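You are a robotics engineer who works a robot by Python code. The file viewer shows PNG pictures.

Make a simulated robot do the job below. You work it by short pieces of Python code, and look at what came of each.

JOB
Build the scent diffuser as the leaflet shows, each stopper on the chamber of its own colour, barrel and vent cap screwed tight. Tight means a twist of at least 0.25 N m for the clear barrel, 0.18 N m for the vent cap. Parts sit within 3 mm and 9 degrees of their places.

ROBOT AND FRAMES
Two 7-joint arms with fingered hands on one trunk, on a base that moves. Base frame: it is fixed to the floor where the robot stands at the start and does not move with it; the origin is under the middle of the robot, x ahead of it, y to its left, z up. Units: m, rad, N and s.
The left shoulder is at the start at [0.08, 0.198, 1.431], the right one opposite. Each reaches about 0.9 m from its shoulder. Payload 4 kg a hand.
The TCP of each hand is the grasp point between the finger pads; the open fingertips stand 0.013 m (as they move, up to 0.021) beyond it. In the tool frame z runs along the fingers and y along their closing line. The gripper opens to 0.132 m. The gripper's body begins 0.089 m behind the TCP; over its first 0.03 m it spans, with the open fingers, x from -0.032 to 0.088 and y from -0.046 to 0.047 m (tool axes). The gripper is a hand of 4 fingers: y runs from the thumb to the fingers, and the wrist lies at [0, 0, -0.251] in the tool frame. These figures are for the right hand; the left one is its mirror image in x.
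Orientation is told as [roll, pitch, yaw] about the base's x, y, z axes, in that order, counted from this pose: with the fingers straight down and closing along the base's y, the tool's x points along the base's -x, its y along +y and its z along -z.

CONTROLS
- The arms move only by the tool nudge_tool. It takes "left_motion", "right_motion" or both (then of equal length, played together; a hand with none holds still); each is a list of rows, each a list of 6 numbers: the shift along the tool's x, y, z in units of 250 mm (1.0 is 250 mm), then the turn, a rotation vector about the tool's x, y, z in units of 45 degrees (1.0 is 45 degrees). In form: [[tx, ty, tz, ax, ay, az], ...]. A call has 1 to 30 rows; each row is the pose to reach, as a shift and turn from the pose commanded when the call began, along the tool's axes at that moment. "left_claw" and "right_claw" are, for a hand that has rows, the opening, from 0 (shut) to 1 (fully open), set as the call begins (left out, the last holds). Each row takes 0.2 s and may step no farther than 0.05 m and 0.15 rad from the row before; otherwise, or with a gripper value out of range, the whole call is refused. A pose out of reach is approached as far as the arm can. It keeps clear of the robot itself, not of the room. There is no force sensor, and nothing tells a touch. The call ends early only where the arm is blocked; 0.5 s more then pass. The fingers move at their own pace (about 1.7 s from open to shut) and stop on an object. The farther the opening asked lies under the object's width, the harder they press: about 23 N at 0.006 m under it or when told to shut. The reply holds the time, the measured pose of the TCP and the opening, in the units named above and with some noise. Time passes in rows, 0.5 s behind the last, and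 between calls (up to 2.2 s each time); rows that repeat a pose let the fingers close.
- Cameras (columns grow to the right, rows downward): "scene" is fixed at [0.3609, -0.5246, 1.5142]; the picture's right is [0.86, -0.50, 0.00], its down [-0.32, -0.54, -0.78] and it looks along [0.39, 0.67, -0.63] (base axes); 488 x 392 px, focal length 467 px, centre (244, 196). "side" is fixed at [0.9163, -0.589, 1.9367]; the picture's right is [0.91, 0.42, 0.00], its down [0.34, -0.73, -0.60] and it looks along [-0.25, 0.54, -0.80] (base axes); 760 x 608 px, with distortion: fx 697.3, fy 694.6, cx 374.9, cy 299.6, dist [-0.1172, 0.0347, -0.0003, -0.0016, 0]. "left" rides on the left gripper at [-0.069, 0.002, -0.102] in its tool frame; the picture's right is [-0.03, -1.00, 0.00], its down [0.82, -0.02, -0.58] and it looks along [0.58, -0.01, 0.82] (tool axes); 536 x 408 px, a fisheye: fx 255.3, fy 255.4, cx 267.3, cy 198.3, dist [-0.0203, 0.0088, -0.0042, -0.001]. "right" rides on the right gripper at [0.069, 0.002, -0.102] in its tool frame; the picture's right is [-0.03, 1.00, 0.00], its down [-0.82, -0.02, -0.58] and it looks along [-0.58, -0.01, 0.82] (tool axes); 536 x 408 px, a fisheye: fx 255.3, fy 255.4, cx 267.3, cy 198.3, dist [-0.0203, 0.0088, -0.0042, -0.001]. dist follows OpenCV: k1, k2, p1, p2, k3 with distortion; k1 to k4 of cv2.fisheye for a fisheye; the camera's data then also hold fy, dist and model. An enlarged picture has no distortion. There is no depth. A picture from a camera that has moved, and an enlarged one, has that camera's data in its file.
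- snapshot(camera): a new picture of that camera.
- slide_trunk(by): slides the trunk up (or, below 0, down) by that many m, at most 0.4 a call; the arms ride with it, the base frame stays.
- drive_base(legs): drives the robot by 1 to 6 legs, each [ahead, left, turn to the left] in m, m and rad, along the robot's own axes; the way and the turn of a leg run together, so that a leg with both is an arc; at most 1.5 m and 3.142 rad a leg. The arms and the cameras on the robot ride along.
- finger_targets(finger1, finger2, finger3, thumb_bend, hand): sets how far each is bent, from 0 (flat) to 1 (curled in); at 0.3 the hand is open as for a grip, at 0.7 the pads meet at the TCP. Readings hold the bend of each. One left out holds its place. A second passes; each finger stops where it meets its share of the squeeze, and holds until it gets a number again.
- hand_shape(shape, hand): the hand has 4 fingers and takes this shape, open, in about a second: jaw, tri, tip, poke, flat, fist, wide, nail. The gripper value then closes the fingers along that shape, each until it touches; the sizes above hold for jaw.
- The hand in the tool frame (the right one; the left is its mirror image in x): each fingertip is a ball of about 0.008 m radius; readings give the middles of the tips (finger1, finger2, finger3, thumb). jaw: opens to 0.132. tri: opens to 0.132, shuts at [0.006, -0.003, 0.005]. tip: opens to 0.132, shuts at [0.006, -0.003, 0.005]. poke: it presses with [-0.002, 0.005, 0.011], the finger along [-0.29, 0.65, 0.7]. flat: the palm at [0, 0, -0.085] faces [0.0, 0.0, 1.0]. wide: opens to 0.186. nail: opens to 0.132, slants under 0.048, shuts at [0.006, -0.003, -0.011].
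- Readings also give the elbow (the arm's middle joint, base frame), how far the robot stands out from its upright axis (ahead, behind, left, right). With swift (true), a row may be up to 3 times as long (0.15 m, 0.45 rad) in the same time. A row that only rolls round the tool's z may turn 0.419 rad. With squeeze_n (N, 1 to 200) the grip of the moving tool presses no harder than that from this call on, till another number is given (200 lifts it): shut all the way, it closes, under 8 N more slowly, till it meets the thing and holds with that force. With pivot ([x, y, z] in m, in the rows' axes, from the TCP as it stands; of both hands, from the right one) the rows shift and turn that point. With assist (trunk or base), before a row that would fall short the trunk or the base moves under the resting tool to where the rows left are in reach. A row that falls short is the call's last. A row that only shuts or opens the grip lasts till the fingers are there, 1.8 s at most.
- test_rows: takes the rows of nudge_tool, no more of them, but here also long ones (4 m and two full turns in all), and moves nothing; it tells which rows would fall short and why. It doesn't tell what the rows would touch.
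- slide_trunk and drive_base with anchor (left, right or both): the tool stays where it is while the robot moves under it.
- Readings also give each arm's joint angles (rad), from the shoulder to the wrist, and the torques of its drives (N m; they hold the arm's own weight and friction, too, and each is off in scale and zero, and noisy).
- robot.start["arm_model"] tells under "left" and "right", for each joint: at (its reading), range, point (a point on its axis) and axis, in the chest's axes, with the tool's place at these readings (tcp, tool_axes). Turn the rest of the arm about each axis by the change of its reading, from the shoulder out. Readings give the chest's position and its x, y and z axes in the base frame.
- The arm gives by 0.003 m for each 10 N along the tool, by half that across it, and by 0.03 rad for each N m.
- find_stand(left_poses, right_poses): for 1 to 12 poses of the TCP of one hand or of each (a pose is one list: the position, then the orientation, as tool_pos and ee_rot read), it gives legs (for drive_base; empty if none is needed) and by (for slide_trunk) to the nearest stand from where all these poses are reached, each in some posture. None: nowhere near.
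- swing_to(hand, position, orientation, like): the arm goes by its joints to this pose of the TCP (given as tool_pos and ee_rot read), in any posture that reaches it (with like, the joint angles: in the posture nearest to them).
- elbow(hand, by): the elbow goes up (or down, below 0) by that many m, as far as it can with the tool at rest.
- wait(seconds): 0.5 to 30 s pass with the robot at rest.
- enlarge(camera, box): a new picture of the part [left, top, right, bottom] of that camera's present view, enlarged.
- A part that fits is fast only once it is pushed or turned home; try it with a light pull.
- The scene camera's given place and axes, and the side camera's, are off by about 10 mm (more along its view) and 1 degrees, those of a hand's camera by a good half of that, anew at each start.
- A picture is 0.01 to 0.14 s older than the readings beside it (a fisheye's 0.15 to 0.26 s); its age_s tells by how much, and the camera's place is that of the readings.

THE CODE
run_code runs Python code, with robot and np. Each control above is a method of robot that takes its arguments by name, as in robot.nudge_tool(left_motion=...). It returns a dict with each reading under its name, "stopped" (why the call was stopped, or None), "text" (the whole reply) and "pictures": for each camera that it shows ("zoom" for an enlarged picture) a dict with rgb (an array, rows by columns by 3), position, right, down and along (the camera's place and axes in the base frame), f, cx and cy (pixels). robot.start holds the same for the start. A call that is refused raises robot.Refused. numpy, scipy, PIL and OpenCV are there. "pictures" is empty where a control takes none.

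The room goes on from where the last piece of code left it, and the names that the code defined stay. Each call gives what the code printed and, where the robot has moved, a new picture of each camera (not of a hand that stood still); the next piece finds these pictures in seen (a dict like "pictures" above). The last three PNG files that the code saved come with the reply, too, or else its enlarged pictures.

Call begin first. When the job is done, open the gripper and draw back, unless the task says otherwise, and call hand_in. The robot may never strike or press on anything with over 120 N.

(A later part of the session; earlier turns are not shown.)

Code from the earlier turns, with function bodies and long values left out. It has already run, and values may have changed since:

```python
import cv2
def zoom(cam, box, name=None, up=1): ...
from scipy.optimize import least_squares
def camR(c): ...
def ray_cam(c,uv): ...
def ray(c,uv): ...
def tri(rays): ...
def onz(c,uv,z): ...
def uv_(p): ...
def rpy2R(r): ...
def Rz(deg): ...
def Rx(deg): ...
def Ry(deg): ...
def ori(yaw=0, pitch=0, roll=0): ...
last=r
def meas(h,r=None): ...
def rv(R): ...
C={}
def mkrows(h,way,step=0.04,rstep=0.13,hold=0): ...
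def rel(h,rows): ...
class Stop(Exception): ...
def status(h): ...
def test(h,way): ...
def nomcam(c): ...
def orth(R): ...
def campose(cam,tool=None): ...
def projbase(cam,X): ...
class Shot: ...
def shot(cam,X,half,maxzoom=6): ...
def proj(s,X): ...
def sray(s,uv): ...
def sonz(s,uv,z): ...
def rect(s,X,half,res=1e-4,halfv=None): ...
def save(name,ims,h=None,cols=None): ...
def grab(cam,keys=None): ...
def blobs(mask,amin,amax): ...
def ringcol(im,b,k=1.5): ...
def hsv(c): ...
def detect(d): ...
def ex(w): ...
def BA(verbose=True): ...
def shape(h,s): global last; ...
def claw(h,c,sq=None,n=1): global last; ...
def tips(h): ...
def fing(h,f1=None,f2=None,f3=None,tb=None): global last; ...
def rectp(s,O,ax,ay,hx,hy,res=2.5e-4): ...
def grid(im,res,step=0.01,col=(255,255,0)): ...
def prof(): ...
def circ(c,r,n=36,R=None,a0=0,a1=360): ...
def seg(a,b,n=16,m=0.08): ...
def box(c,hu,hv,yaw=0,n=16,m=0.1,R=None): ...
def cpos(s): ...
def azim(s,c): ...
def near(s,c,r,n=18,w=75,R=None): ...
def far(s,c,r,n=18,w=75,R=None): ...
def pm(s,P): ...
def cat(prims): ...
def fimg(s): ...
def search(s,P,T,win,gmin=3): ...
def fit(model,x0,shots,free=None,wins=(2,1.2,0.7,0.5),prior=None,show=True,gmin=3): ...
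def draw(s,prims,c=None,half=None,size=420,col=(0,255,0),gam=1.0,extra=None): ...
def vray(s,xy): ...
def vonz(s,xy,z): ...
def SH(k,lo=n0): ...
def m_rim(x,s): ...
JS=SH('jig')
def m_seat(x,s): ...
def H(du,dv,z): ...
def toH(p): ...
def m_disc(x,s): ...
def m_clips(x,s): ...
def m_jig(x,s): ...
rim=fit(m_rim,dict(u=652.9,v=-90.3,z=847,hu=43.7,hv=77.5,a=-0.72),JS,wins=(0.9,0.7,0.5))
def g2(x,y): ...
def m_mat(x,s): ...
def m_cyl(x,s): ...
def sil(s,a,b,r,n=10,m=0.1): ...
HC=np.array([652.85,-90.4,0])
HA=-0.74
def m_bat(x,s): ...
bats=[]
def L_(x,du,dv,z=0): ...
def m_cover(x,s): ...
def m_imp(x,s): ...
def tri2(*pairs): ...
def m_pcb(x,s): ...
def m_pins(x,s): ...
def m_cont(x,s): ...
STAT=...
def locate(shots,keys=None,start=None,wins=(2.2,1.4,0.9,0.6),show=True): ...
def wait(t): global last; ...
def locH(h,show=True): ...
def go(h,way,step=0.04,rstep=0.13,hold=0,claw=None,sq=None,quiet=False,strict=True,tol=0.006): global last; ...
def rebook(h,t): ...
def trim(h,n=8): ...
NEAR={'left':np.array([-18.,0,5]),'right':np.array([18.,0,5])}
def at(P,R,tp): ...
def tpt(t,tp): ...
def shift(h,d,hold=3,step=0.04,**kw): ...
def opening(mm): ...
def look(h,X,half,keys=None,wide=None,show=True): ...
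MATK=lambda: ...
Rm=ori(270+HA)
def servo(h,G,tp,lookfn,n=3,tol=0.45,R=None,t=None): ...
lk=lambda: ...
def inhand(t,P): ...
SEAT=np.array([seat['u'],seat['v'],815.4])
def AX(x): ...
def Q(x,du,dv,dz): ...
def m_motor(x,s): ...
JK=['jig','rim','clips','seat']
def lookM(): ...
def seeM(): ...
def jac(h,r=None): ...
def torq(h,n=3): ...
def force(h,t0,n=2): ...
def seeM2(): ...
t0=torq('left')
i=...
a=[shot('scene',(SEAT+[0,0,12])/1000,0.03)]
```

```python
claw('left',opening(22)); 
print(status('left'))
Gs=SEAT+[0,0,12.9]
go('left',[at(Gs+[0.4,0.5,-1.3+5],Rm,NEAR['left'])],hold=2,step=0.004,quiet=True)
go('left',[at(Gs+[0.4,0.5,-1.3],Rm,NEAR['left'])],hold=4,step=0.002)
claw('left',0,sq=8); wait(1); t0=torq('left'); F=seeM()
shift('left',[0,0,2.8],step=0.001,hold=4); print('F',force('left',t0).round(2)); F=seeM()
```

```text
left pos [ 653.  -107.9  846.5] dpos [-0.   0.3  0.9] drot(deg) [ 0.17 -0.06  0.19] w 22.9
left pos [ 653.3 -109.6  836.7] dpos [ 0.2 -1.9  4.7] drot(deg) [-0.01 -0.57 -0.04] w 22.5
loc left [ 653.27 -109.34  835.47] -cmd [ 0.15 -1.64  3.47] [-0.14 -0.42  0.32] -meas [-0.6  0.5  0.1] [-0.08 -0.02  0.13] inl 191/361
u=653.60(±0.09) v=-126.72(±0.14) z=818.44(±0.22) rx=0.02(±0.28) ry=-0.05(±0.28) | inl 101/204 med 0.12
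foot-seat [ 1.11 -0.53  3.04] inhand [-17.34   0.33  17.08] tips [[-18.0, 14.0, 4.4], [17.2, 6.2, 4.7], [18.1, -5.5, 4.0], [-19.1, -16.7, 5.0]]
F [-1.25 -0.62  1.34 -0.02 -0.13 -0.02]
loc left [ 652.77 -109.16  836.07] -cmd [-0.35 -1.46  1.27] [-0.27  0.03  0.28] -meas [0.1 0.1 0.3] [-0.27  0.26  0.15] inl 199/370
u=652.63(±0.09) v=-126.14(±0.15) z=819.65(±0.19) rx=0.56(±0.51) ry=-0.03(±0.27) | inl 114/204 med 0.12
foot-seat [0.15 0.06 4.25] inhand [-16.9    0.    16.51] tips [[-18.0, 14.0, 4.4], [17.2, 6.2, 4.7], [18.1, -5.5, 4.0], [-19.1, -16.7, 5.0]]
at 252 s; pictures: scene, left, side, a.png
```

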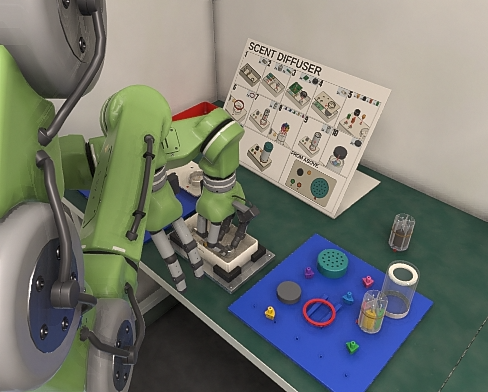

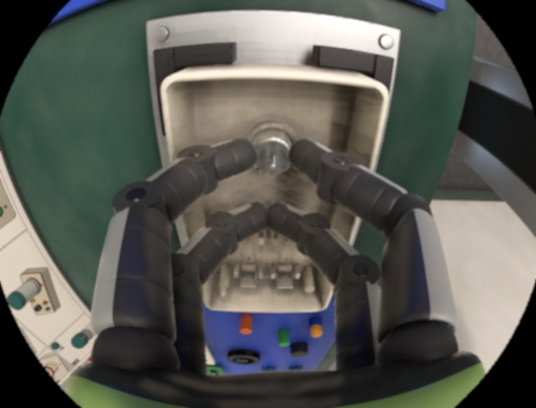

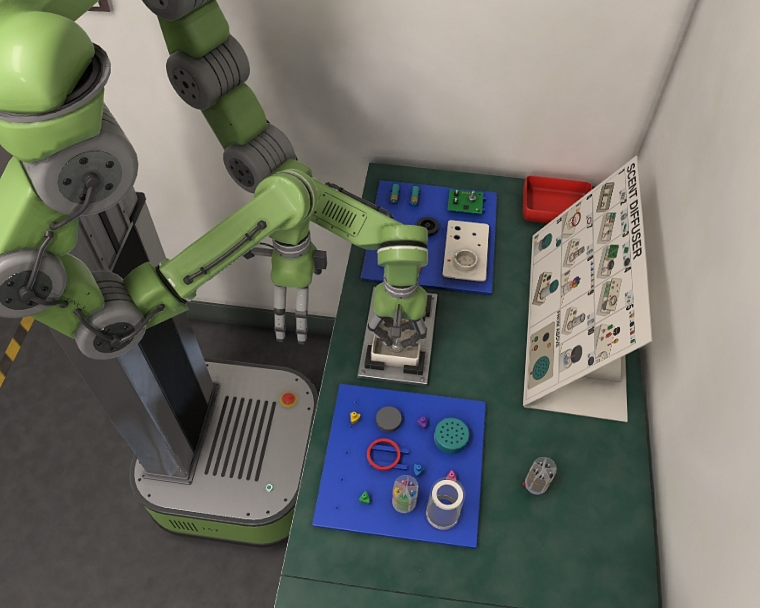

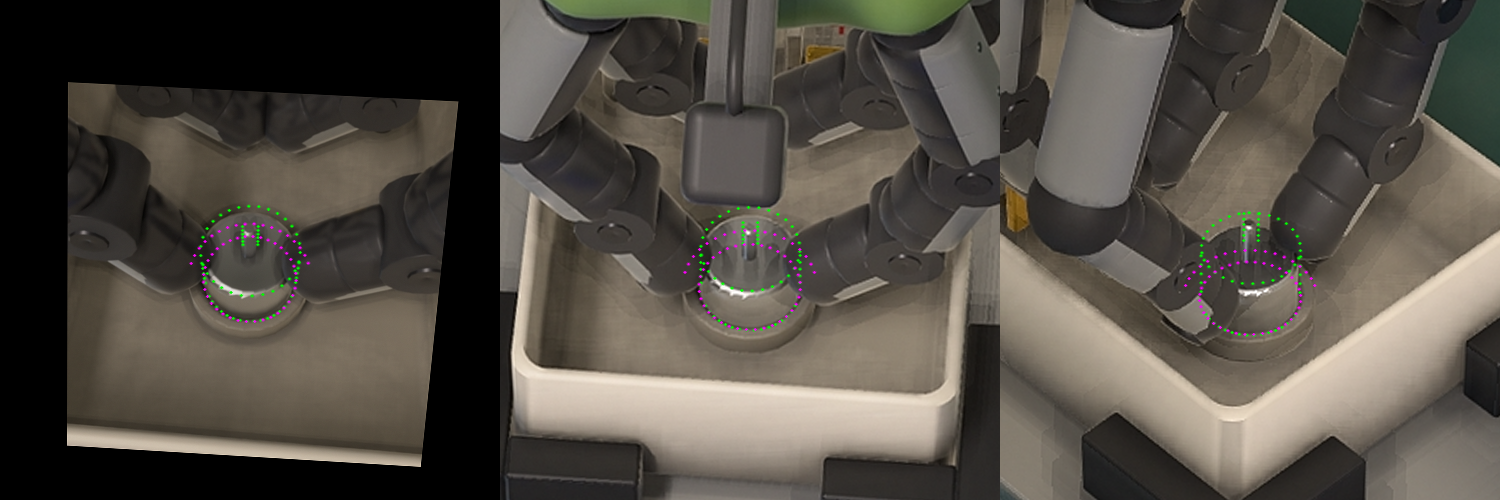

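```python
b=[a[2],shot('scene',(SEAT+[0,0,12])/1000,0.03)]
shift('left',[0,0,2.0],step=0.001,hold=4); print('F',force('left',t0).round(2),status('left'),tips('left'))
b.append(shot('scene',(SEAT+[0,0,12])/1000,0.03))
save('a.png',[draw(s,[near(s,SEAT+[0,0,14.8],9.9)],SEAT+[0,0,12],24,450) for s in b])
```

```text
F [-2.15 -0.33  0.92  0.09 -0.19 -0.05] left pos [ 653.1 -108.8  838. ] dpos [-0.  -1.1  1.2] drot(deg) [-0.   -0.17  0.13] w 10.9 [[-17.7, 13.2, 4.0], [18.5, 7.5, 5.0], [18.5, -4.8, 4.9], [-18.9, -14.6, 4.4]]
at 253 s; pictures: scene, side, a.png
```

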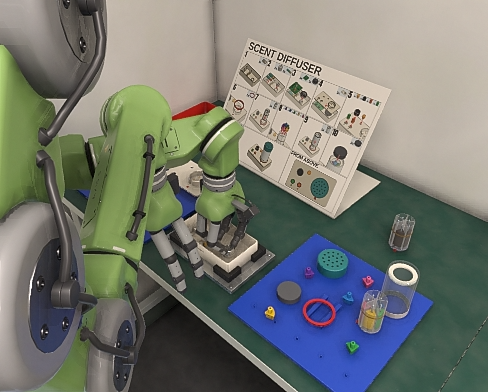

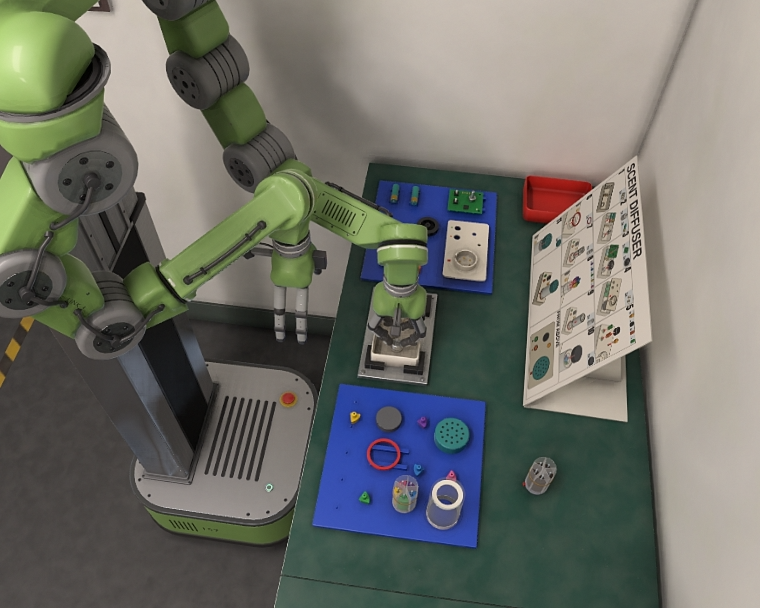

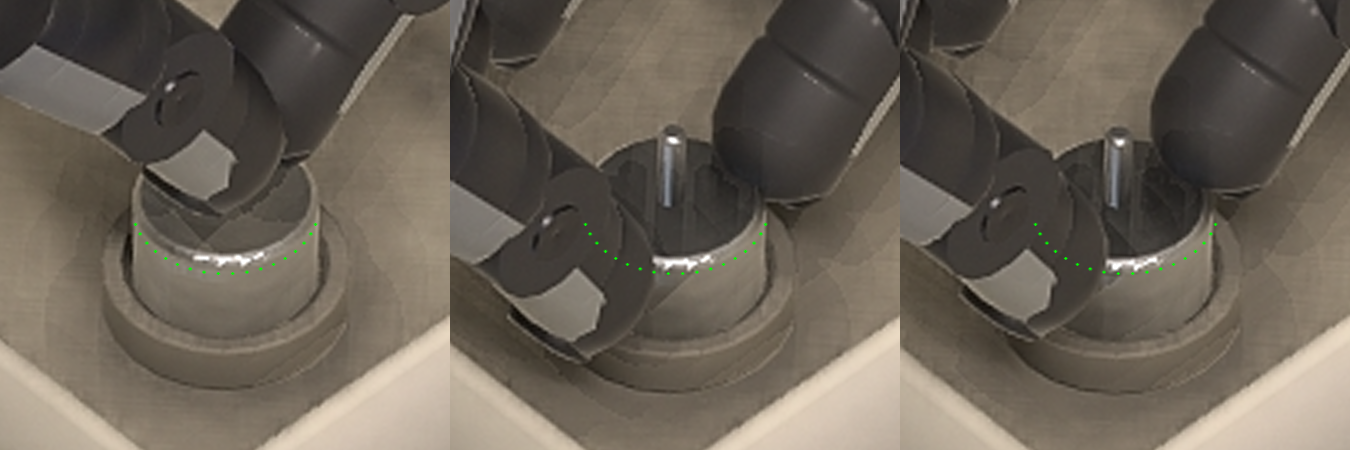

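```python
claw('left',opening(19.5))
go('left',[at(Gs+[-0.9,0.8,-1.3-1.0],Rm,NEAR['left'])],hold=4,step=0.002); print(tips('left'))
claw('left',0,sq=8); wait(1); print(status('left'),tips('left'))
b=[shot('scene',(SEAT+[0,0,12])/1000,0.03)]; t0=torq('left')
for dz in (2.2,1.8):
    shift('left',[0.3,0,dz],step=0.001,hold=4); print('F',force('left',t0).round(2),status('left'),tips('left'))
    b.append(shot('scene',(SEAT+[0,0,12])/1000,0.03))
save('a.png',[draw(s,[near(s,SEAT+[0,0,14.8],9.9)],SEAT+[0,0,12],24,450) for s in b])
```

```text
left pos [ 651.  -109.6  835.1] dpos [-0.9 -2.2  4.1] drot(deg) [-0.29 -0.63  0.07] w 15.3
[[-17.6, 16.7, 3.7], [18.5, 11.4, 4.9], [18.1, -10.1, 4.8], [-19.3, -15.9, 4.5]]
left pos [ 651.4 -109.6  834.8] dpos [-0.4 -2.2  3.8] drot(deg) [-0.18 -0.57  0.07] w 9.6 [[-18.3, 16.5, 4.1], [17.7, 6.5, 5.1], [18.0, -5.5, 4.8], [-18.9, -14.1, 5.9]]
F [ 0.1   0.15  2.53  0.04  0.03 -0.02] left pos [ 651.3 -109.5  835. ] dpos [-0.8 -2.1  1.8] drot(deg) [-0.12 -0.4   0.02] w 9.6 [[-18.3, 16.5, 4.1], [17.7, 6.5, 5.1], [18.0, -5.5, 4.8], [-18.9, -14.1, 5.9]]
F [-0.52  4.18  5.77 -0.13 -0.12  0.  ] left pos [ 652.  -108.   836.2] dpos [-0.4 -0.6  1.2] drot(deg) [ 0.06 -0.12 -0.04] w 9.5 [[-18.3, 16.5, 4.1], [17.7, 6.5, 5.1], [18.0, -5.5, 4.8], [-18.9, -14.1, 5.9]]
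at 263 s; pictures: scene, side, a.png
```

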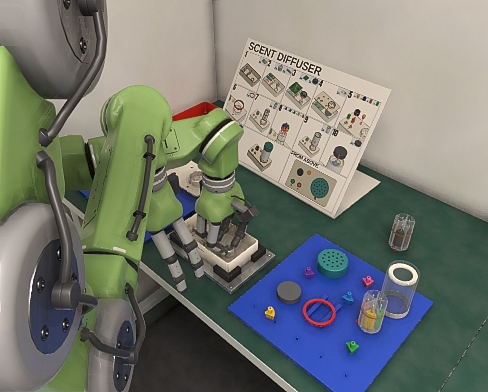

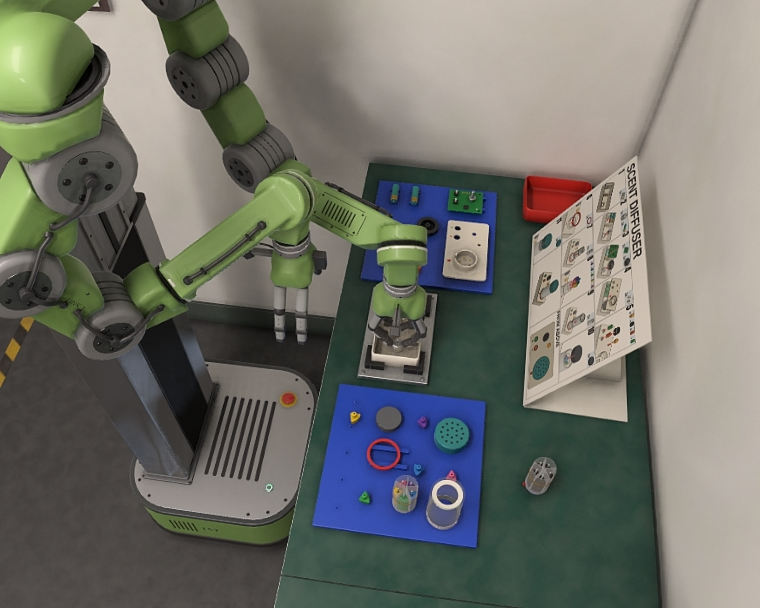

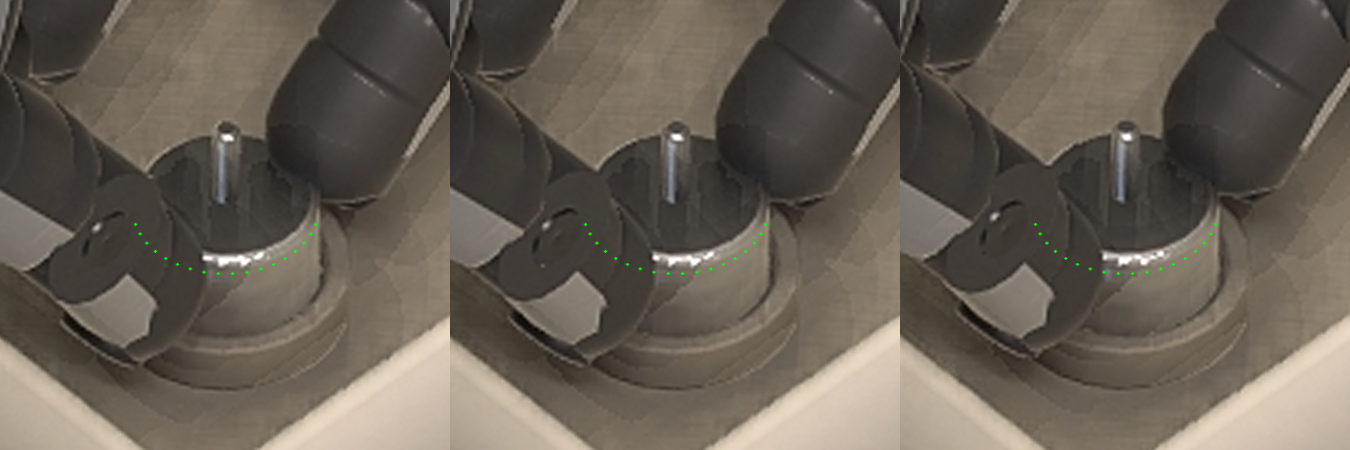

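```python
b=b[-1:]; t0=torq('left')
for dz in (1.5,1.5):
    shift('left',[0,0,dz],step=0.001,hold=4); print('F',force('left',t0).round(2),status('left'),tips('left'))
    b.append(shot('scene',(SEAT+[0,0,12])/1000,0.03))
save('a.png',[draw(s,[near(s,SEAT+[0,0,14.8],9.9)],SEAT+[0,0,12],24,450) for s in b])
```

```text
F [ 0.44 -1.17  1.17  0.23 -0.1  -0.01] left pos [ 652.4 -108.6  836.2] dpos [ 0.  -1.2 -0.3] drot(deg) [ 0.17 -0.06 -0.04] w 9.5 [[-18.3, 16.5, 4.1], [17.7, 6.5, 5.1], [18.0, -5.5, 4.8], [-18.9, -14.1, 5.9]]
F [ 0.83 -2.4  -0.05  0.2  -0.01 -0.01] left pos [ 651.8 -108.4  837.7] dpos [-0.6 -1.  -0.3] drot(deg) [ 0.17 -0.06 -0.04] w 9.5 [[-18.3, 16.5, 4.1], [17.7, 6.5, 5.1], [18.0, -5.5, 4.8], [-18.9, -14.1, 5.9]]
at 268 s; pictures: scene, left, side, a.png
```

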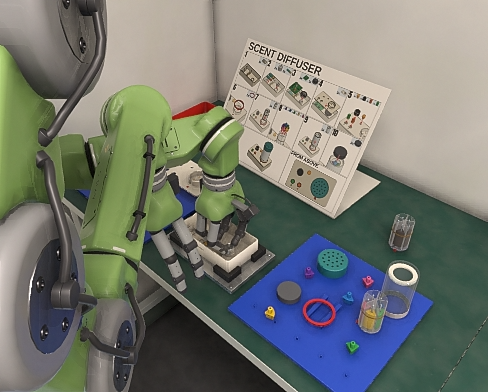

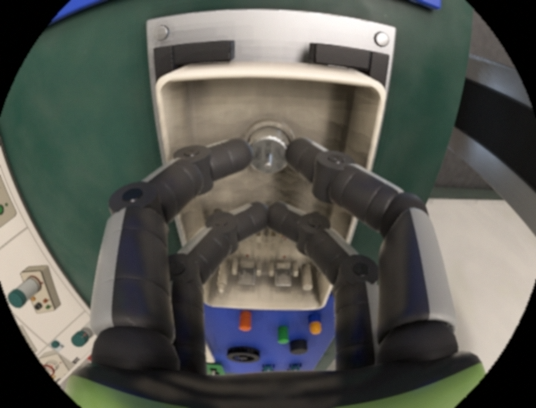

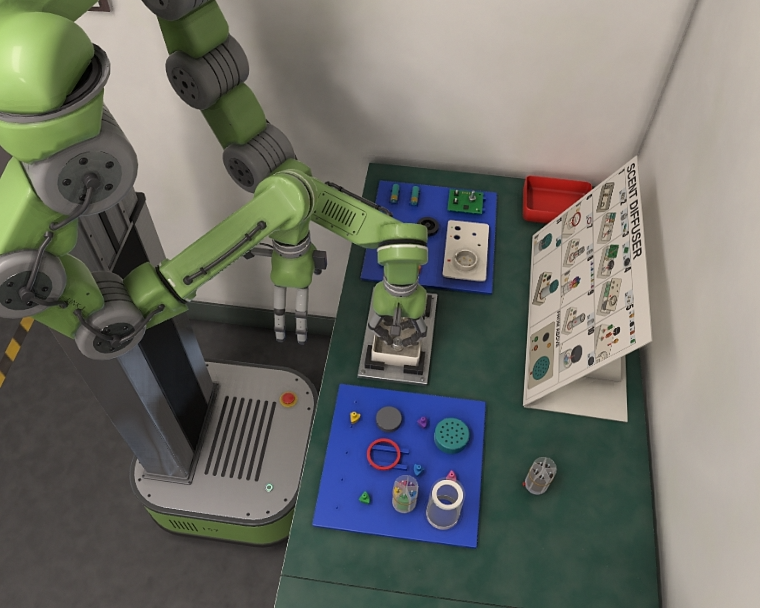

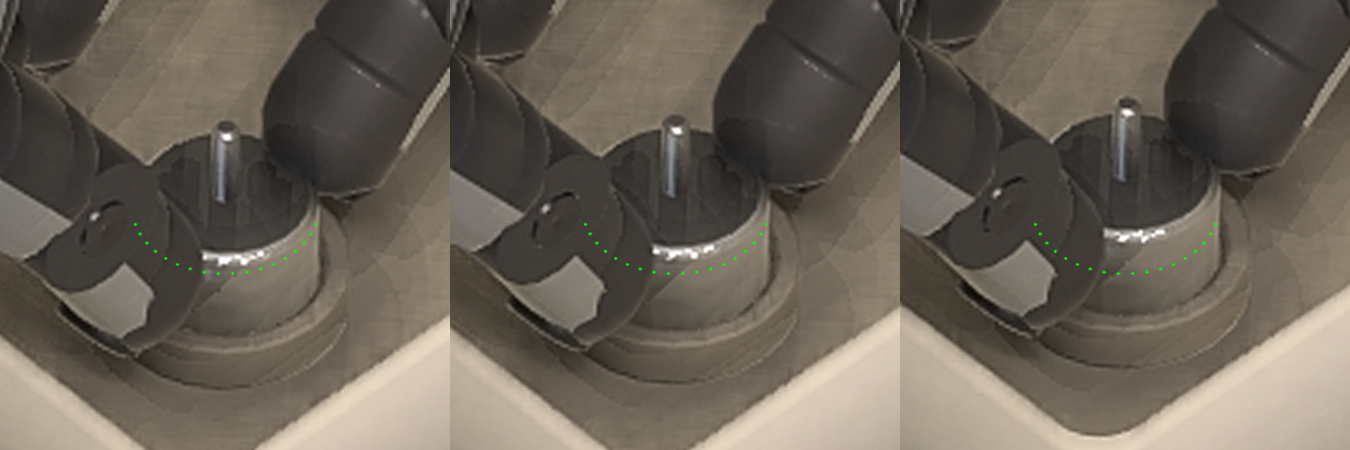

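```python
shift('left',[0,0,-4],step=0.001,hold=4)
claw('left',opening(19.5)); shift('left',[0,0,6],step=0.002,hold=0); shift('left',[0,0,14],step=0.005,hold=0,claw=opening(24)); shift('left',[0,30,60],hold=2)
HX=dict(u=HC[0],v=HC[1],z=0.,a=HA,rx=0.,ry=0.)
def HQ(x,du,dv,z): return np.array([x['u'],x['v'],812+x['z']])+AX(x)@[du,dv,z-812]
HMOD={'rim':lambda x,s:box(HQ(x,0,0,rim['z']),rim['hu'],rim['hv'],n=24,R=AX(x)),
      'clips':lambda x,s:sum([box(HQ(x,su*13.43+k*8.85,41.88+sv*17.94,826.5),1.41,2.89,n=4,m=0.2,R=AX(x)) for su in(-1,1) for k in(-1,1) for sv in(-1,1)],[]),
      'seat':lambda x,s:[near(s,HQ(x,0,-35.8,820.18),13.5,20,100,AX(x))]}
for k in HMOD: STAT[k]=(lambda k:lambda s:HMOD[k](HX,s))(k)
def m_house(x,s): return sum([f(x,s) for f in HMOD.values()],[])
def fixshots(X,half): return [shot('side',np.array(X)/1000,half/1000),shot('scene',np.array(X)/1000,half/1000)]
go('left',[([0.64,0.12,0.95],ori(270))],quiet=True)
S=fixshots(H(0,0,830),85)
print('ref',end=' '); fit(m_house,HX,JS[-2:],wins=(1,0.7,0.5))
x=fit(m_house,HX,S,wins=(1.5,1,0.7,0.5))
xm2=fit(m_motor,dict(u=SEAT[0],v=SEAT[1],z=SEAT[2],rx=0,ry=0),fixshots(SEAT+[0,0,12],25),wins=(1,0.6,0.4),prior=dict(rx=0.3,ry=0.3))
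save('a.png',[draw(s,m_house(x,s)+m_motor(xm2,s),H(0,0,830),95,600) for s in S])
```

```text
ref u=652.85(±0.04) v=-90.47(±0.05) z=0.12(±0.06) a=-0.75(±0.03) rx=0.08(±0.03) ry=0.03(±0.05) | inl 421/488 med 0.06
u=653.39(±0.04) v=-89.96(±0.05) z=0.05(±0.06) a=-0.73(±0.03) rx=0.09(±0.03) ry=0.01(±0.06) | inl 397/488 med 0.05
u=653.01(±0.08) v=-125.86(±0.15) z=815.73(±0.14) rx=-0.45(±0.52) ry=0.04(±0.25) | inl 101/136 med 0.10
at 276 s; pictures: scene, left, side, a.png
```

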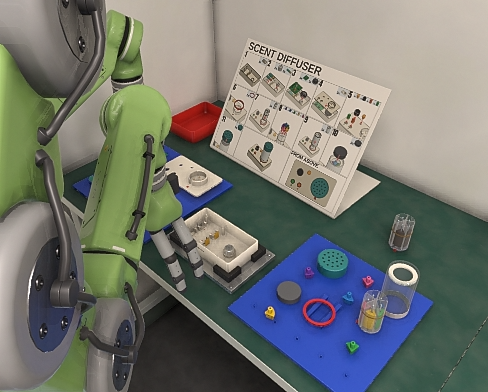

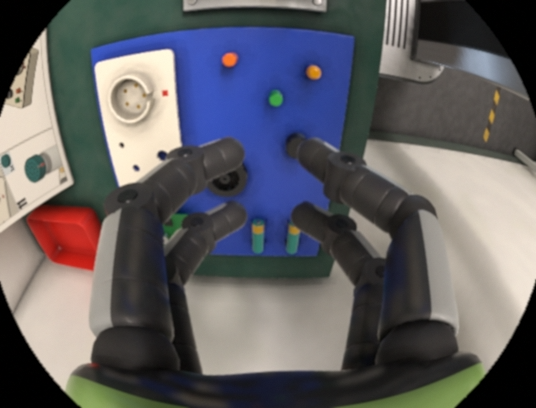

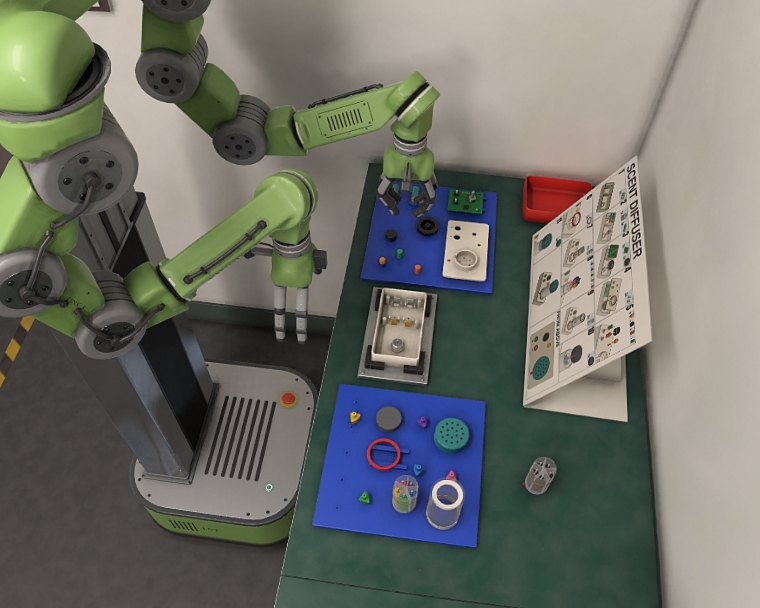

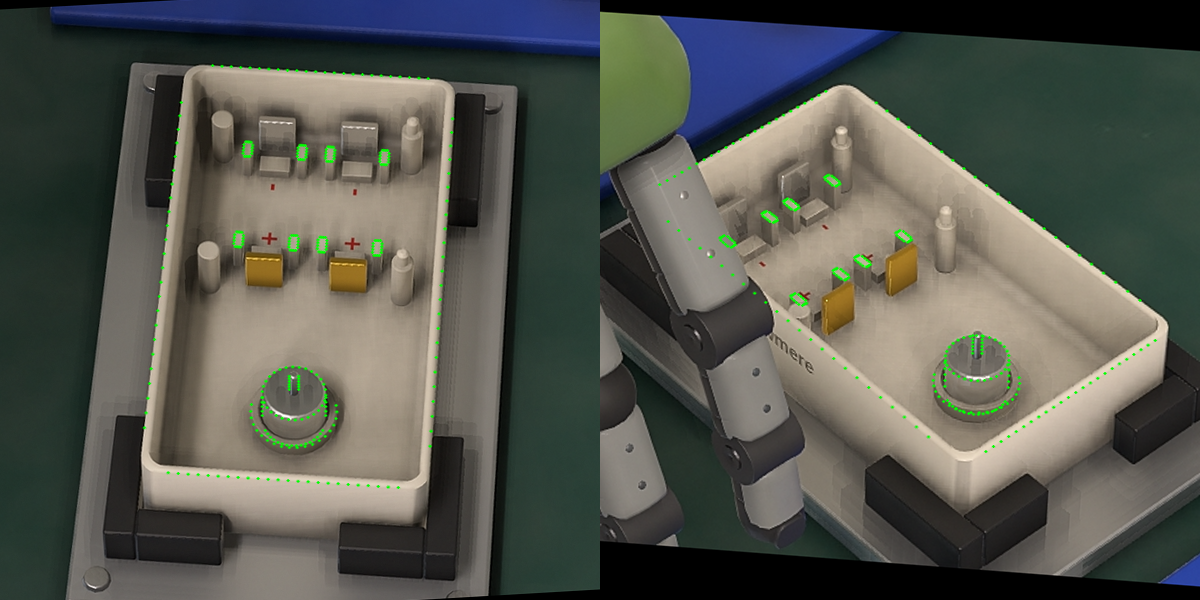

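```python
def sethouse(x):
    global HC,HA,SEAT
    HX.update(u=x['u'],v=x['v'],a=x['a']); HC=np.array([x['u'],x['v'],0]); HA=x['a']; SEAT=H(0,-35.8,815.4)
sethouse(x)
def fingerpts(sign,tip,thumb):
    J=[(tip,0,8),(tip+13.7,17,7.5),(tip+32,45,8.5)] if thumb else [(tip,0,8.3),(tip+16.5,14,7.7),(tip+27,47,8.5)]
    out=[]
    for a,b in zip(J,J[1:]):
        for t in np.linspace(0,1,12): out.append(np.array(a)*(1-t)+np.array(b)*t)
    out=np.array(out); out[:,0]*=sign; return out
def clear(z,roll,thumb_outer,other,tip=15.8):
    m=1e9
    for F in (fingerpts(1,tip,thumb_outer),fingerpts(-1,tip,False)):
        c,s=np.cos(np.radians(roll)),np.sin(np.radians(roll)); y=13.43+c*F[:,0]-s*F[:,1]; zz=z+s*F[:,0]+c*F[:,1]
        m=min(m,(np.hypot(np.maximum(40.5-abs(y),0),np.maximum(zz-847.7,0))-F[:,2]).min(),(zz-815.4-F[:,2]).min())
        if other: m=min(m,(np.hypot(y+13.43,zz-825.7)-7.05-F[:,2]).min())
    return m
for to,ot in [(False,False),(True,False),(False,True),(True,True)]:
    print('thumb outer',to,'other cell',ot,[(r_,next(round(z,1) for z in np.arange(825,860,0.2).tolist() if clear(z,r_,to,ot)>0.3)) for r_ in (0,10,15,20,25,30)])
save('a.png',np.zeros((8,8,3),np.uint8))
```

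```text
thumb outer False other cell False [(0, 849.2), (10, 844.4), (15, 841.4), (20, 837.8), (25, 840.8), (30, 845.8)]
thumb outer True other cell False [(0, 846.8), (10, 840.8), (15, 836.8), (20, 835.0), (25, 840.8), (30, 845.8)]
thumb outer False other cell True [(0, 849.2), (10, 844.4), (15, 841.6), (20, 843.2), (25, 845.0), (30, 847.0)]
thumb outer True other cell True [(0, 846.8), (10, 840.8), (15, 841.6), (20, 843.2), (25, 845.0), (30, 847.0)]
at 276 s; pictures: a.png
```

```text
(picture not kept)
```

```python
def pick(h,G,R,tp,lk,op,sq=8,above=22,tol=0.5,pre=None,n=2):
    G=np.array(G,float)
    go(h,(pre or [])+[at(G+[0,0,70],R,tp)],claw=opening(op),quiet=True)
    go(h,[at(G+[0,0,above],R,tp)],hold=4,quiet=True)
    S,t=lk(); e=G+[0,0,above]-tpt(t,tp); print(' above err',e.round(2),'rot',np.degrees(rv(t[1]@R.T)).round(2))
    shift(h,[e[0],e[1],0],hold=1); shift(h,[0,0,e[2]-above],step=0.008,hold=4)
    t=servo(h,G,tp,lk,n=n,tol=tol)
    return t
def close(h,sq=8):
    claw(h,0,sq=sq); wait(1); print('closed',last[h+'_grip_width'],tips(h))
bA=bats[0]; bA['z']=820.5; bats[1]['z']=820.5
Gb=np.array([bA['u'],bA['v']-0.3,820.8]); Rb=ori(90-0.75)
lk=lambda:look('left',Gb,45,MATK(),[(Gb+[30,-50,-10],90)],show=False)
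t=pick('left',Gb,Rb,NEAR['left'],lk,22,pre=[([0.62,0.2,0.95],ori(180))])
close('left')
S,t=lk(); print(tpt(t,NEAR['left'])-Gb)
xb=fit(m_bat,bA,[S[0]],free=['u','v','a'],wins=(1.5,1,0.6))
save('a.png',[draw(S[0],m_bat(xb,S[0]),Gb,40,500),shot('side',Gb/1000,0.04)],h=500)
```

```text
above err [ 2.94  1.24 -1.68] rot [-0.02 -0.5   0.84]
 err [-2.18 -0.21  0.32]
 err [-0.02  0.17 -0.92]
 err [ 0.84 -0.2   0.09]
closed 0.0054 [[-18.5, 12.8, 5.1], [16.8, 4.7, 4.8], [17.8, -6.5, 4.1], [-17.4, -11.0, 4.9]]
[-1.0055  0.0017 -0.0433]
u=603.86(±0.08) v=274.87(±0.09) a=1.73(±0.32) | inl 34/48 med 0.08
at 290 s; pictures: scene, left, side, a.png
```

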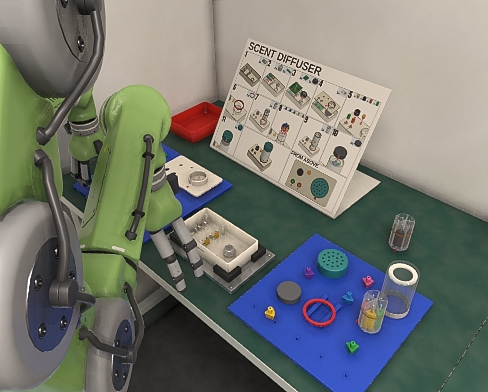

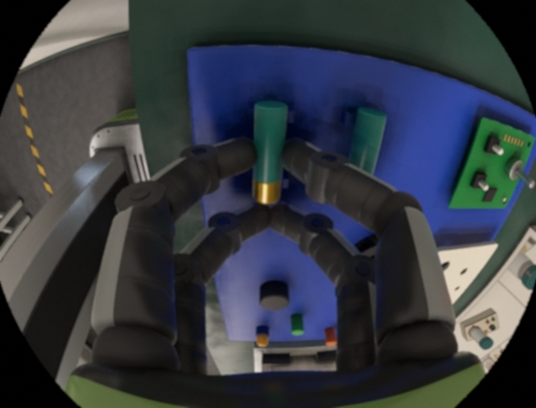

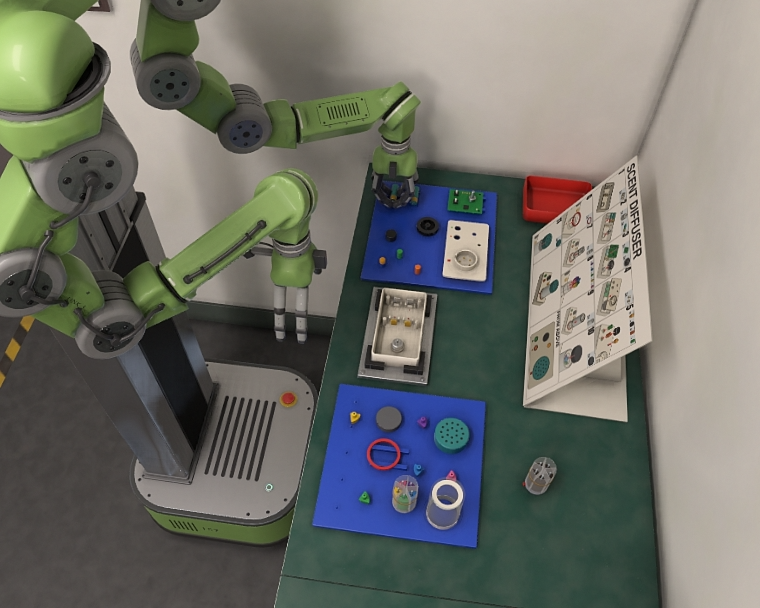

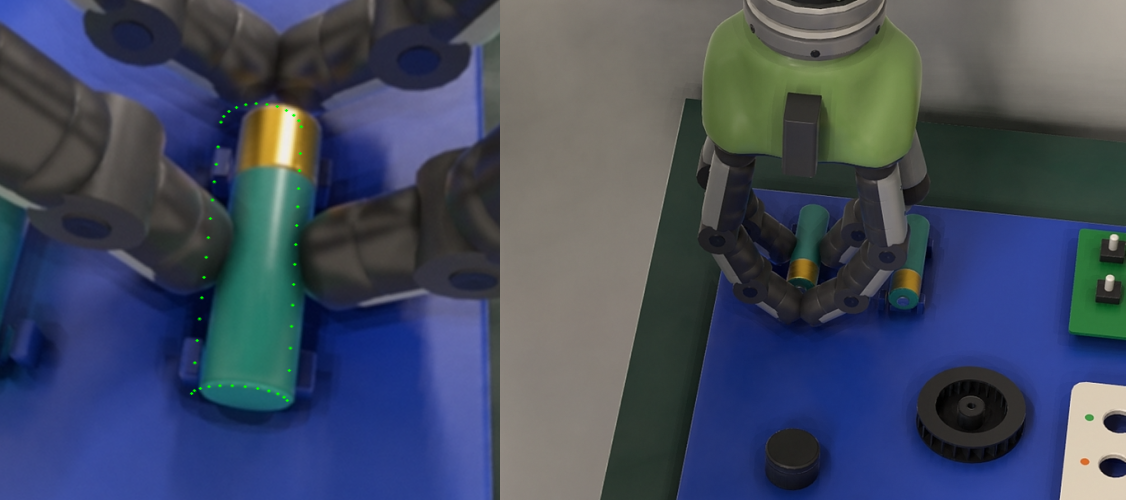

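```python
def handcaps(h,t,tp=None):
    out=[]
    for i,p in enumerate(tp or tips(h)):
        sg=1 if i<2 else -1; y=sg*p[1]; x=p[0]; f=lambda v:np.interp(y,[5,17.7,37,74],v)
        if i==3: J=[(y,p[2]),(f([21,31,46,76]),f([-10,-12,-13,-14])),(f([43,50,57,68]),f([-39,-40,-45,-52])),(30,-87)]
        else: J=[(y,p[2]),(f([23,34,50,79]),f([-7,-9,-10,-14])),(f([36,45,58,68]),f([-41,-42,-45,-52])),(28,-87)]
        J=[tpt(t,[x,sg*a,b]) for a,b in J]; out+=[(J[0],J[1],10),(J[1],J[2],12),(J[2],J[3],13)]
    return out
def setmask(s,caps):
    Hh,W=s.rgb.shape[:2]; p,R=campose(s.cam,s.tool); st=4
    xx,yy=np.meshgrid(np.arange(0,W,st)+st/2,np.arange(0,Hh,st)+st/2); d=np.stack([(xx-s.cx)/s.f,(yy-s.cy)/s.f,np.ones_like(xx)],-1)@R.T; d/=np.linalg.norm(d,axis=2,keepdims=True)
    m=np.zeros(xx.shape,bool); o=p*1000
    for a,b,r_ in caps:
        n=max(2,int(np.linalg.norm(b-a)/(r_*0.4))+1)
        for k in np.linspace(0,1,n):
            c=a+(b-a)*k-o; al=d@c; m|=(al>0)&(c@c-al**2<r_*r_)
    s.mask=cv2.resize(m.astype(np.uint8),(m.shape[1]*st,m.shape[0]*st),interpolation=cv2.INTER_NEAREST)[:Hh,:W]>0
HELD={'left':[],'right':[]}   # capsules in the tool frame
def bodycaps(h,t):
    sx=1 if h=='right' else -1
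    return [(tpt(t,[0,-15,-112]),tpt(t,[0,15,-112]),36),(tpt(t,[0,0,-130]),tpt(t,[0,0,-260]),42),(tpt(t,[sx*35,0,-135]),tpt(t,[sx*76,0,-112]),14)]
def maskshot(s,held=False):
    caps=[]
    for h in ('left','right'):
        t=(s.tool if s.cam==h else meas(h)); caps+=handcaps(h,t)
        if s.cam!=h: caps+=bodycaps(h,t)
        if held: caps+=[(tpt(t,a),tpt(t,b),r_) for a,b,r_ in HELD[h]]
    setmask(s,caps); return s
def look(h,X,half,keys=None,wide=None,show=True):
    S=[shot(h,np.array(X)/1000,half/1000)]
    for w in (wide or []): S.append(shot(h,np.array(w[0])/1000,w[1]/1000))
    S=[s for s in S if s is not None]
    for s in S: maskshot(s,True)
    t=locate(S,keys,show=show)
    for s in S: maskshot(s)
    return S,t
def fixshots(X,half,cams=('side','scene')): return [maskshot(shot(c,np.array(X)/1000,half/1000)) for c in cams]
del STAT['batA0']
tpB=np.array([-18.3,0,5.3]); HELD['left']=[(tpB+[-21,0,0],tpB+[21,0,0],9)]
shift('left',[0,0,20],step=0.006,hold=0); shift('left',[0,0,70])
def m_bat2(x,s):
    R=Rz(x['a'])@Rx(x['p']); a=R@[0,1,0]; c=np.array([x['u'],x['v'],x['z']]); Rc=R@Rx(90); d=cpos(s)-c; P=sil(s,c-a*23.85,c+a*23.85,7.05,14)
    dl=Rc.T@d; az=np.degrees(np.arctan2(dl[1],dl[0]))
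    for k in(-1,1):
        P.append(circ(c+k*a*23.85,7.0,12,Rc,az-75,az+75))
        if k*(d@a)>30: P.append(circ(c+k*a*23.85,7.0,12,Rc,az+105,az+255))
    P.append(circ(c-a*11.3,7.05,10,Rc,az-65,az+65))
    return P
def rollR(deg): return Rz(HA)@Ry(deg)@ori(90)
TB=H(-13.43,43.0,840)
go('left',[at([630,60,915],Rb,tpB),at(TB+[0,0,30],rollR(18),tpB)],hold=5)
def seeB(TB,x0=None,half=45):
    S,t=look('left',tpt(C['left'],tpB),40,JK,[(H(0,20,830),75)]); P=tpt(t,tpB); F=fixshots(P,35)
    ax=t[1]@[-1,0,0]; x0=x0 or dict(u=P[0],v=P[1],z=P[2],a=np.degrees(np.arctan2(-ax[0],ax[1])),p=np.degrees(np.arcsin(ax[2])))
    x=fit(m_bat2,x0,[S[0]]+F,wins=(2,1.4,1,0.6,0.4)); c=np.array([x['u'],x['v'],x['z']])
    print('cell-target',(Rz(HA).T@(c-TB)).round(2),'yaw',round(x['a']-HA,2),'pitch',round(x['p'],2),'inhand',inhand(t,c).round(2))
    save('a.png',[draw(s,m_bat2(x,s),c,half,500,extra=HMOD['clips'](HX,s)) for s in [S[0]]+F]); return x,t
x,t=seeB(TB)
```

```text
left pos [643.4 -67.3 880.3] dpos [ 1.5 -2.2  5.3] drot(deg) [ 0.11 -0.07  0.32] w 5.4
loc left [642.54 -66.32 880.87] -cmd [ 0.62 -1.21  5.83] [-0.15 -0.82  0.36] -meas [-0.9  1.   0.6] [-0.26 -0.75  0.04] inl 254/309
u=639.52(±0.08) v=-49.34(±0.10) z=873.71(±0.18) a=0.46(±0.25) p=-2.85(±0.53) | inl 51/222 med 0.08
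cell-target [-0.96 -2.56 33.71] yaw 1.2 pitch -2.85 inhand [-16.98   0.89   7.72]
at 295 s; pictures: scene, left, side, a.png
```

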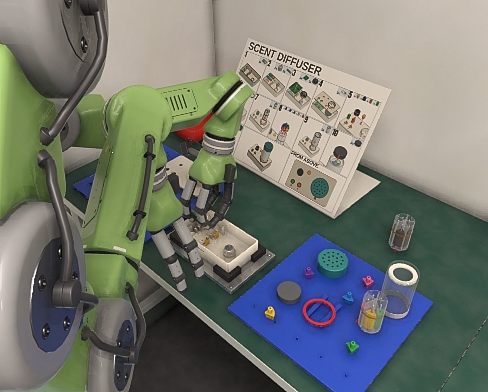

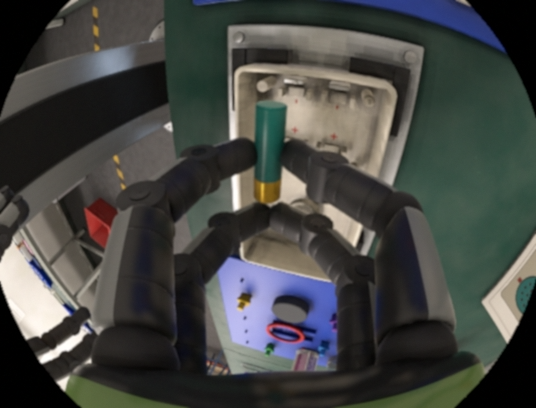

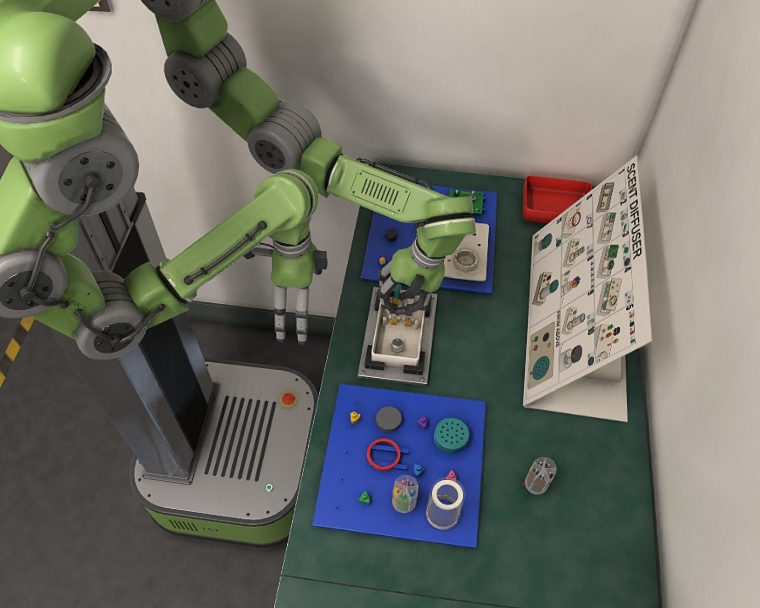

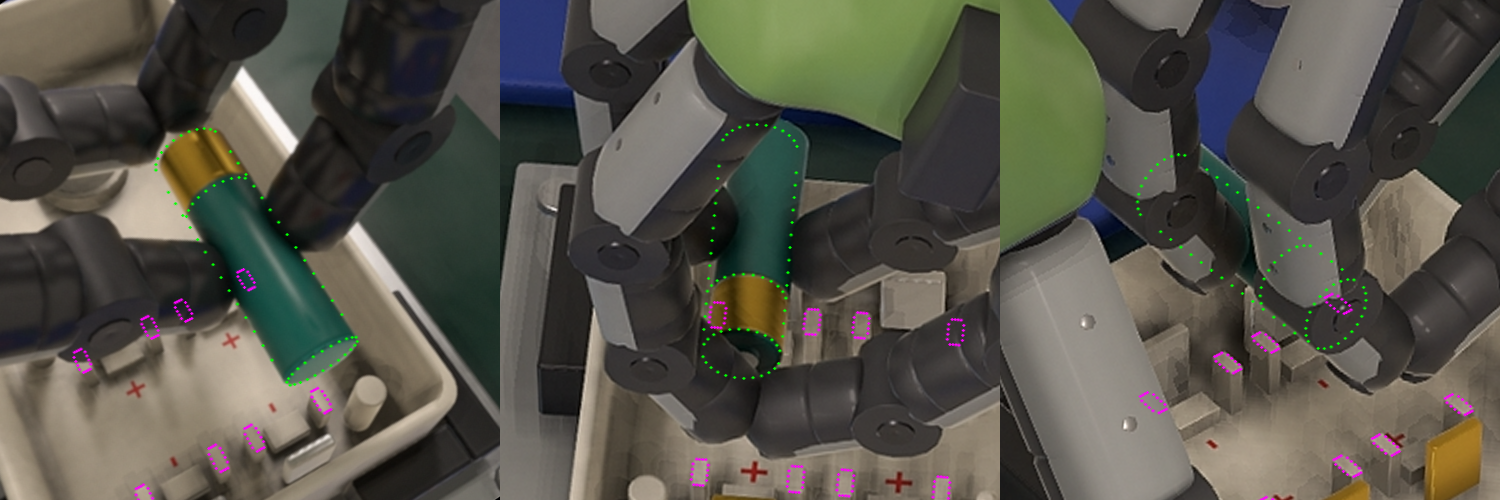

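```python
def locate(shots,keys=None,start=None,wins=(2.0,1.3,0.9,0.6),show=True,wgt=0.3):
    shots=[s for s in shots if s is not None]; s0=shots[0]; base=s0.meas; t=start or base
    e=np.r_[(t[0]-base[0])*1000,np.degrees(rv(t[1]@base[1].T))]
    def put(e):
        t=[base[0]+e[:3]/1000,ex(np.radians(e[3:]))@base[1]]
        for s in shots: s.tool=t
    put(e); PP=[cat(sum([STAT[k](s) for k in (keys or STAT)],[])) for s in shots]
    for win in wins:
        put(e); M=[search(s,*pt,win,4) for s,pt in zip(shots,PP)]; fs=max(0.12,win*0.15)
        def res(v):
            put(v); r=np.concatenate([(((pm(s,pt[0])-q)*nn).sum(1)/sc*wt)[ok] for s,pt,(q,nn,sc,ok,wt) in zip(shots,PP,M)])
            return np.r_[np.sign(r)*fs*np.sqrt(np.log1p((r/fs)**2))*wgt, v/np.array([.7,.7,.7,.13,.13,.18])*0.2]
        sol=least_squares(res,e,max_nfev=20); e=sol.x
    put(e); r=sol.fun[:-6]/wgt; t=s0.tool
    if show: print(f"loc {s0.cam} {(t[0]*1000).round(1)} -cmd {((t[0]-s0.cmd[0])*1000).round(1)} {np.degrees(rv(t[1]@s0.cmd[1].T)).round(2)} -meas {e[:3].round(1)} {e[3:].round(2)} inl {np.sum(abs(r)<0.14)}/{len(r)}")
    return t
def maskshot(s,held=False,X=None):
    caps=[]
    for h in ('left','right'):
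        t=(s.tool if s.cam==h else meas(h)); c=handcaps(h,t)
        caps+=c if held else [(a,b,min(r_,10.5)-2.5) for a,b,r_ in c]
        if s.cam!=h and held: caps+=bodycaps(h,t)
        if held: caps+=[(tpt(t,a),tpt(t,b),r_) for a,b,r_ in HELD[h]]
    if X is not None:
        o=cpos(s); D=np.linalg.norm(np.array(X)-o); caps=[c for c in caps if min(np.linalg.norm(c[0]-o),np.linalg.norm(c[1]-o))<D+3]
    setmask(s,caps); return s
def look(h,X,half,keys=None,wide=None,show=True):
    S=[shot(h,np.array(X)/1000,half/1000)]
    for w in (wide or []): S.append(shot(h,np.array(w[0])/1000,w[1]/1000))
    S=[s for s in S if s is not None]
    for s in S: maskshot(s,True)
    t=locate(S,keys,show=show)
    for s in S: maskshot(s,X=X)
    return S,t
def fixshots(X,half,cams=('side','scene')): return [maskshot(shot(c,np.array(X)/1000,half/1000),X=X) for c in cams]
def seeB(TB,x0=None,half=45):
    S,t=look('left',tpt(C['left'],tpB),40,JK,[(H(0,20,830),75)]); P=tpt(t,tpB); F=fixshots(P,35,['side'])
    F.append(look('right',P,45,JK,[(H(0,0,830),100)])[0][0])
    ax=t[1]@[-1,0,0]; x0=x0 or dict(u=P[0],v=P[1],z=P[2],a=np.degrees(np.arctan2(-ax[0],ax[1])),p=np.degrees(np.arcsin(ax[2])))
    x=fit(m_bat2,x0,[S[0]]+F,wins=(2,1.4,1,0.6,0.4)); c=np.array([x['u'],x['v'],x['z']])
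    print('cell-target',(Rz(HA).T@(c-TB)).round(2),'yaw',round(x['a']-HA,2),'pitch',round(x['p'],2),'inhand',inhand(t,c).round(2))
    save('a.png',[draw(s,m_bat2(x,s),c,half,500,extra=HMOD['clips'](HX,s)) for s in [S[0]]+F]); return x,t
x,t=seeB(TB)
```

```text
loc left [643.3 -66.6 881. ] -cmd [ 1.4 -1.4  6. ] [ 0.07 -0.11  0.35] -meas [-0.1  0.7  0.7] [-0.05 -0.04  0.03] inl 203/312
loc right [ 480.7 -140.3  953.3] -cmd [ 0.7 -0.3  3.3] [-0.03  0.36  0.31] -meas [-0.2  0.2 -0.1] [0.09 0.01 0.04] inl 344/508
u=640.32(±0.06) v=-49.10(±0.06) z=875.57(±0.09) a=-1.40(±0.21) p=0.89(±0.31) | inl 106/222 med 0.15
cell-target [-0.16 -2.31 35.57] yaw -0.66 pitch 0.89 inhand [-17.44   1.31   6.17]
at 295 s; pictures: a.png
```

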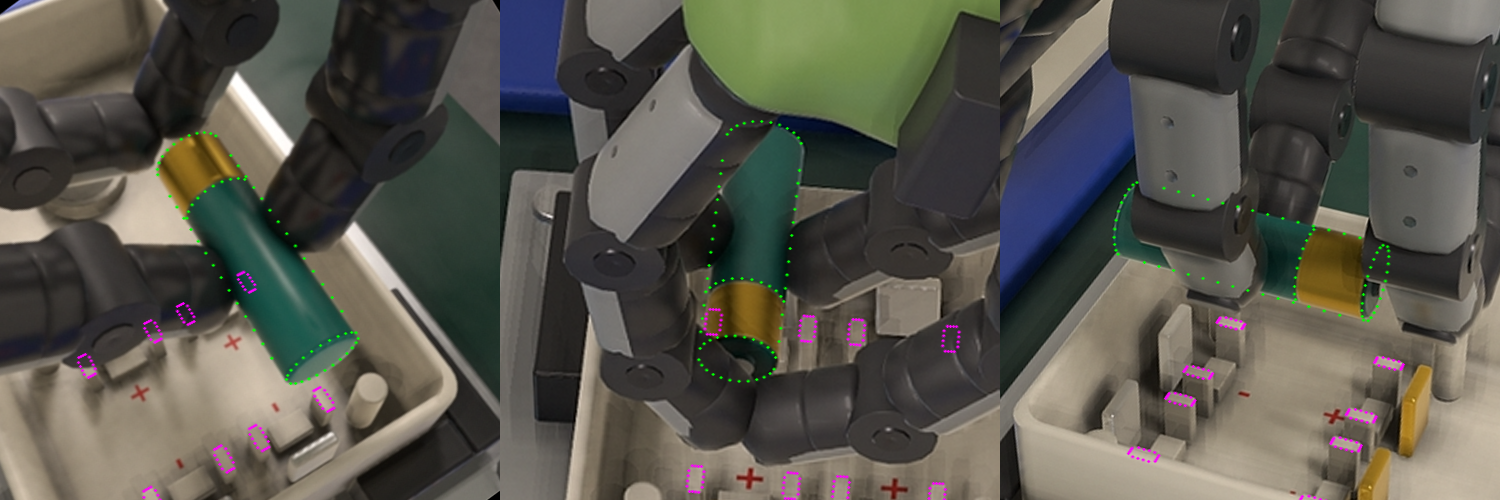

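```python
tpB=inhand(t,[x['u'],x['v'],x['z']]); HELD['left']=[(tpB+[-21,0,0],tpB+[21,0,0],9)]
def corrB(x,dz,step=0.008):
    c=np.array([x['u'],x['v'],x['z']]); Rn=Rz(HA-x['a'])@C['left'][1]
    go('left',[at(tpt(C['left'],tpB)+TB+[0,0,dz]-c,Rn,tpB)],step=step,hold=5,quiet=True)
corrB(x,8); x,t=seeB(TB)
corrB(x,0,0.003); x,t=seeB(TB); print(tips('left'))
```

```text
loc left [642.7 -63.2 849.5] -cmd [ 0.4 -0.4  2. ] [ 0.1  -0.05  0.25] -meas [-0.2  0.3  0.4] [-0.02 -0.04 -0.04] inl 154/250
loc right [ 480.2 -140.   953.8] -cmd [ 0.2 -0.   3.8] [-0.06  0.3   0.28] -meas [-0.3  0.1  0.3] [ 0.11 -0.04  0.01] inl 188/308
u=639.63(±0.06) v=-45.63(±0.05) z=844.43(±0.08) a=-1.10(±0.20) p=0.48(±0.24) | inl 106/222 med 0.14
cell-target [-0.9   1.16  4.43] yaw -0.37 pitch 0.48 inhand [-17.54   1.3    5.74]
loc left [643.4 -64.  844.4] -cmd [ 0.1 -0.   1.4] [0.18 0.1  0.25] -meas [0.1 0.6 0.2] [ 0.01 -0.01  0.04] inl 174/296
loc right [ 480.2 -140.   953.8] -cmd [ 0.2 -0.   3.8] [-0.06  0.3   0.25] -meas [-0.2  0.2  0.3] [ 0.11 -0.04 -0.01] inl 193/320
u=640.69(±0.06) v=-46.25(±0.05) z=838.96(±0.09) a=-0.68(±0.20) p=0.87(±0.28) | inl 106/222 med 0.15
cell-target [ 0.17  0.54 -1.04] yaw 0.06 pitch 0.87 inhand [-17.71   0.75   6.05]
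[[-18.5, 12.8, 5.1], [16.8, 4.7, 4.8], [17.8, -6.5, 4.1], [-18.0, -11.6, 4.6]]
at 298 s; pictures: scene, left, side, a.png
```

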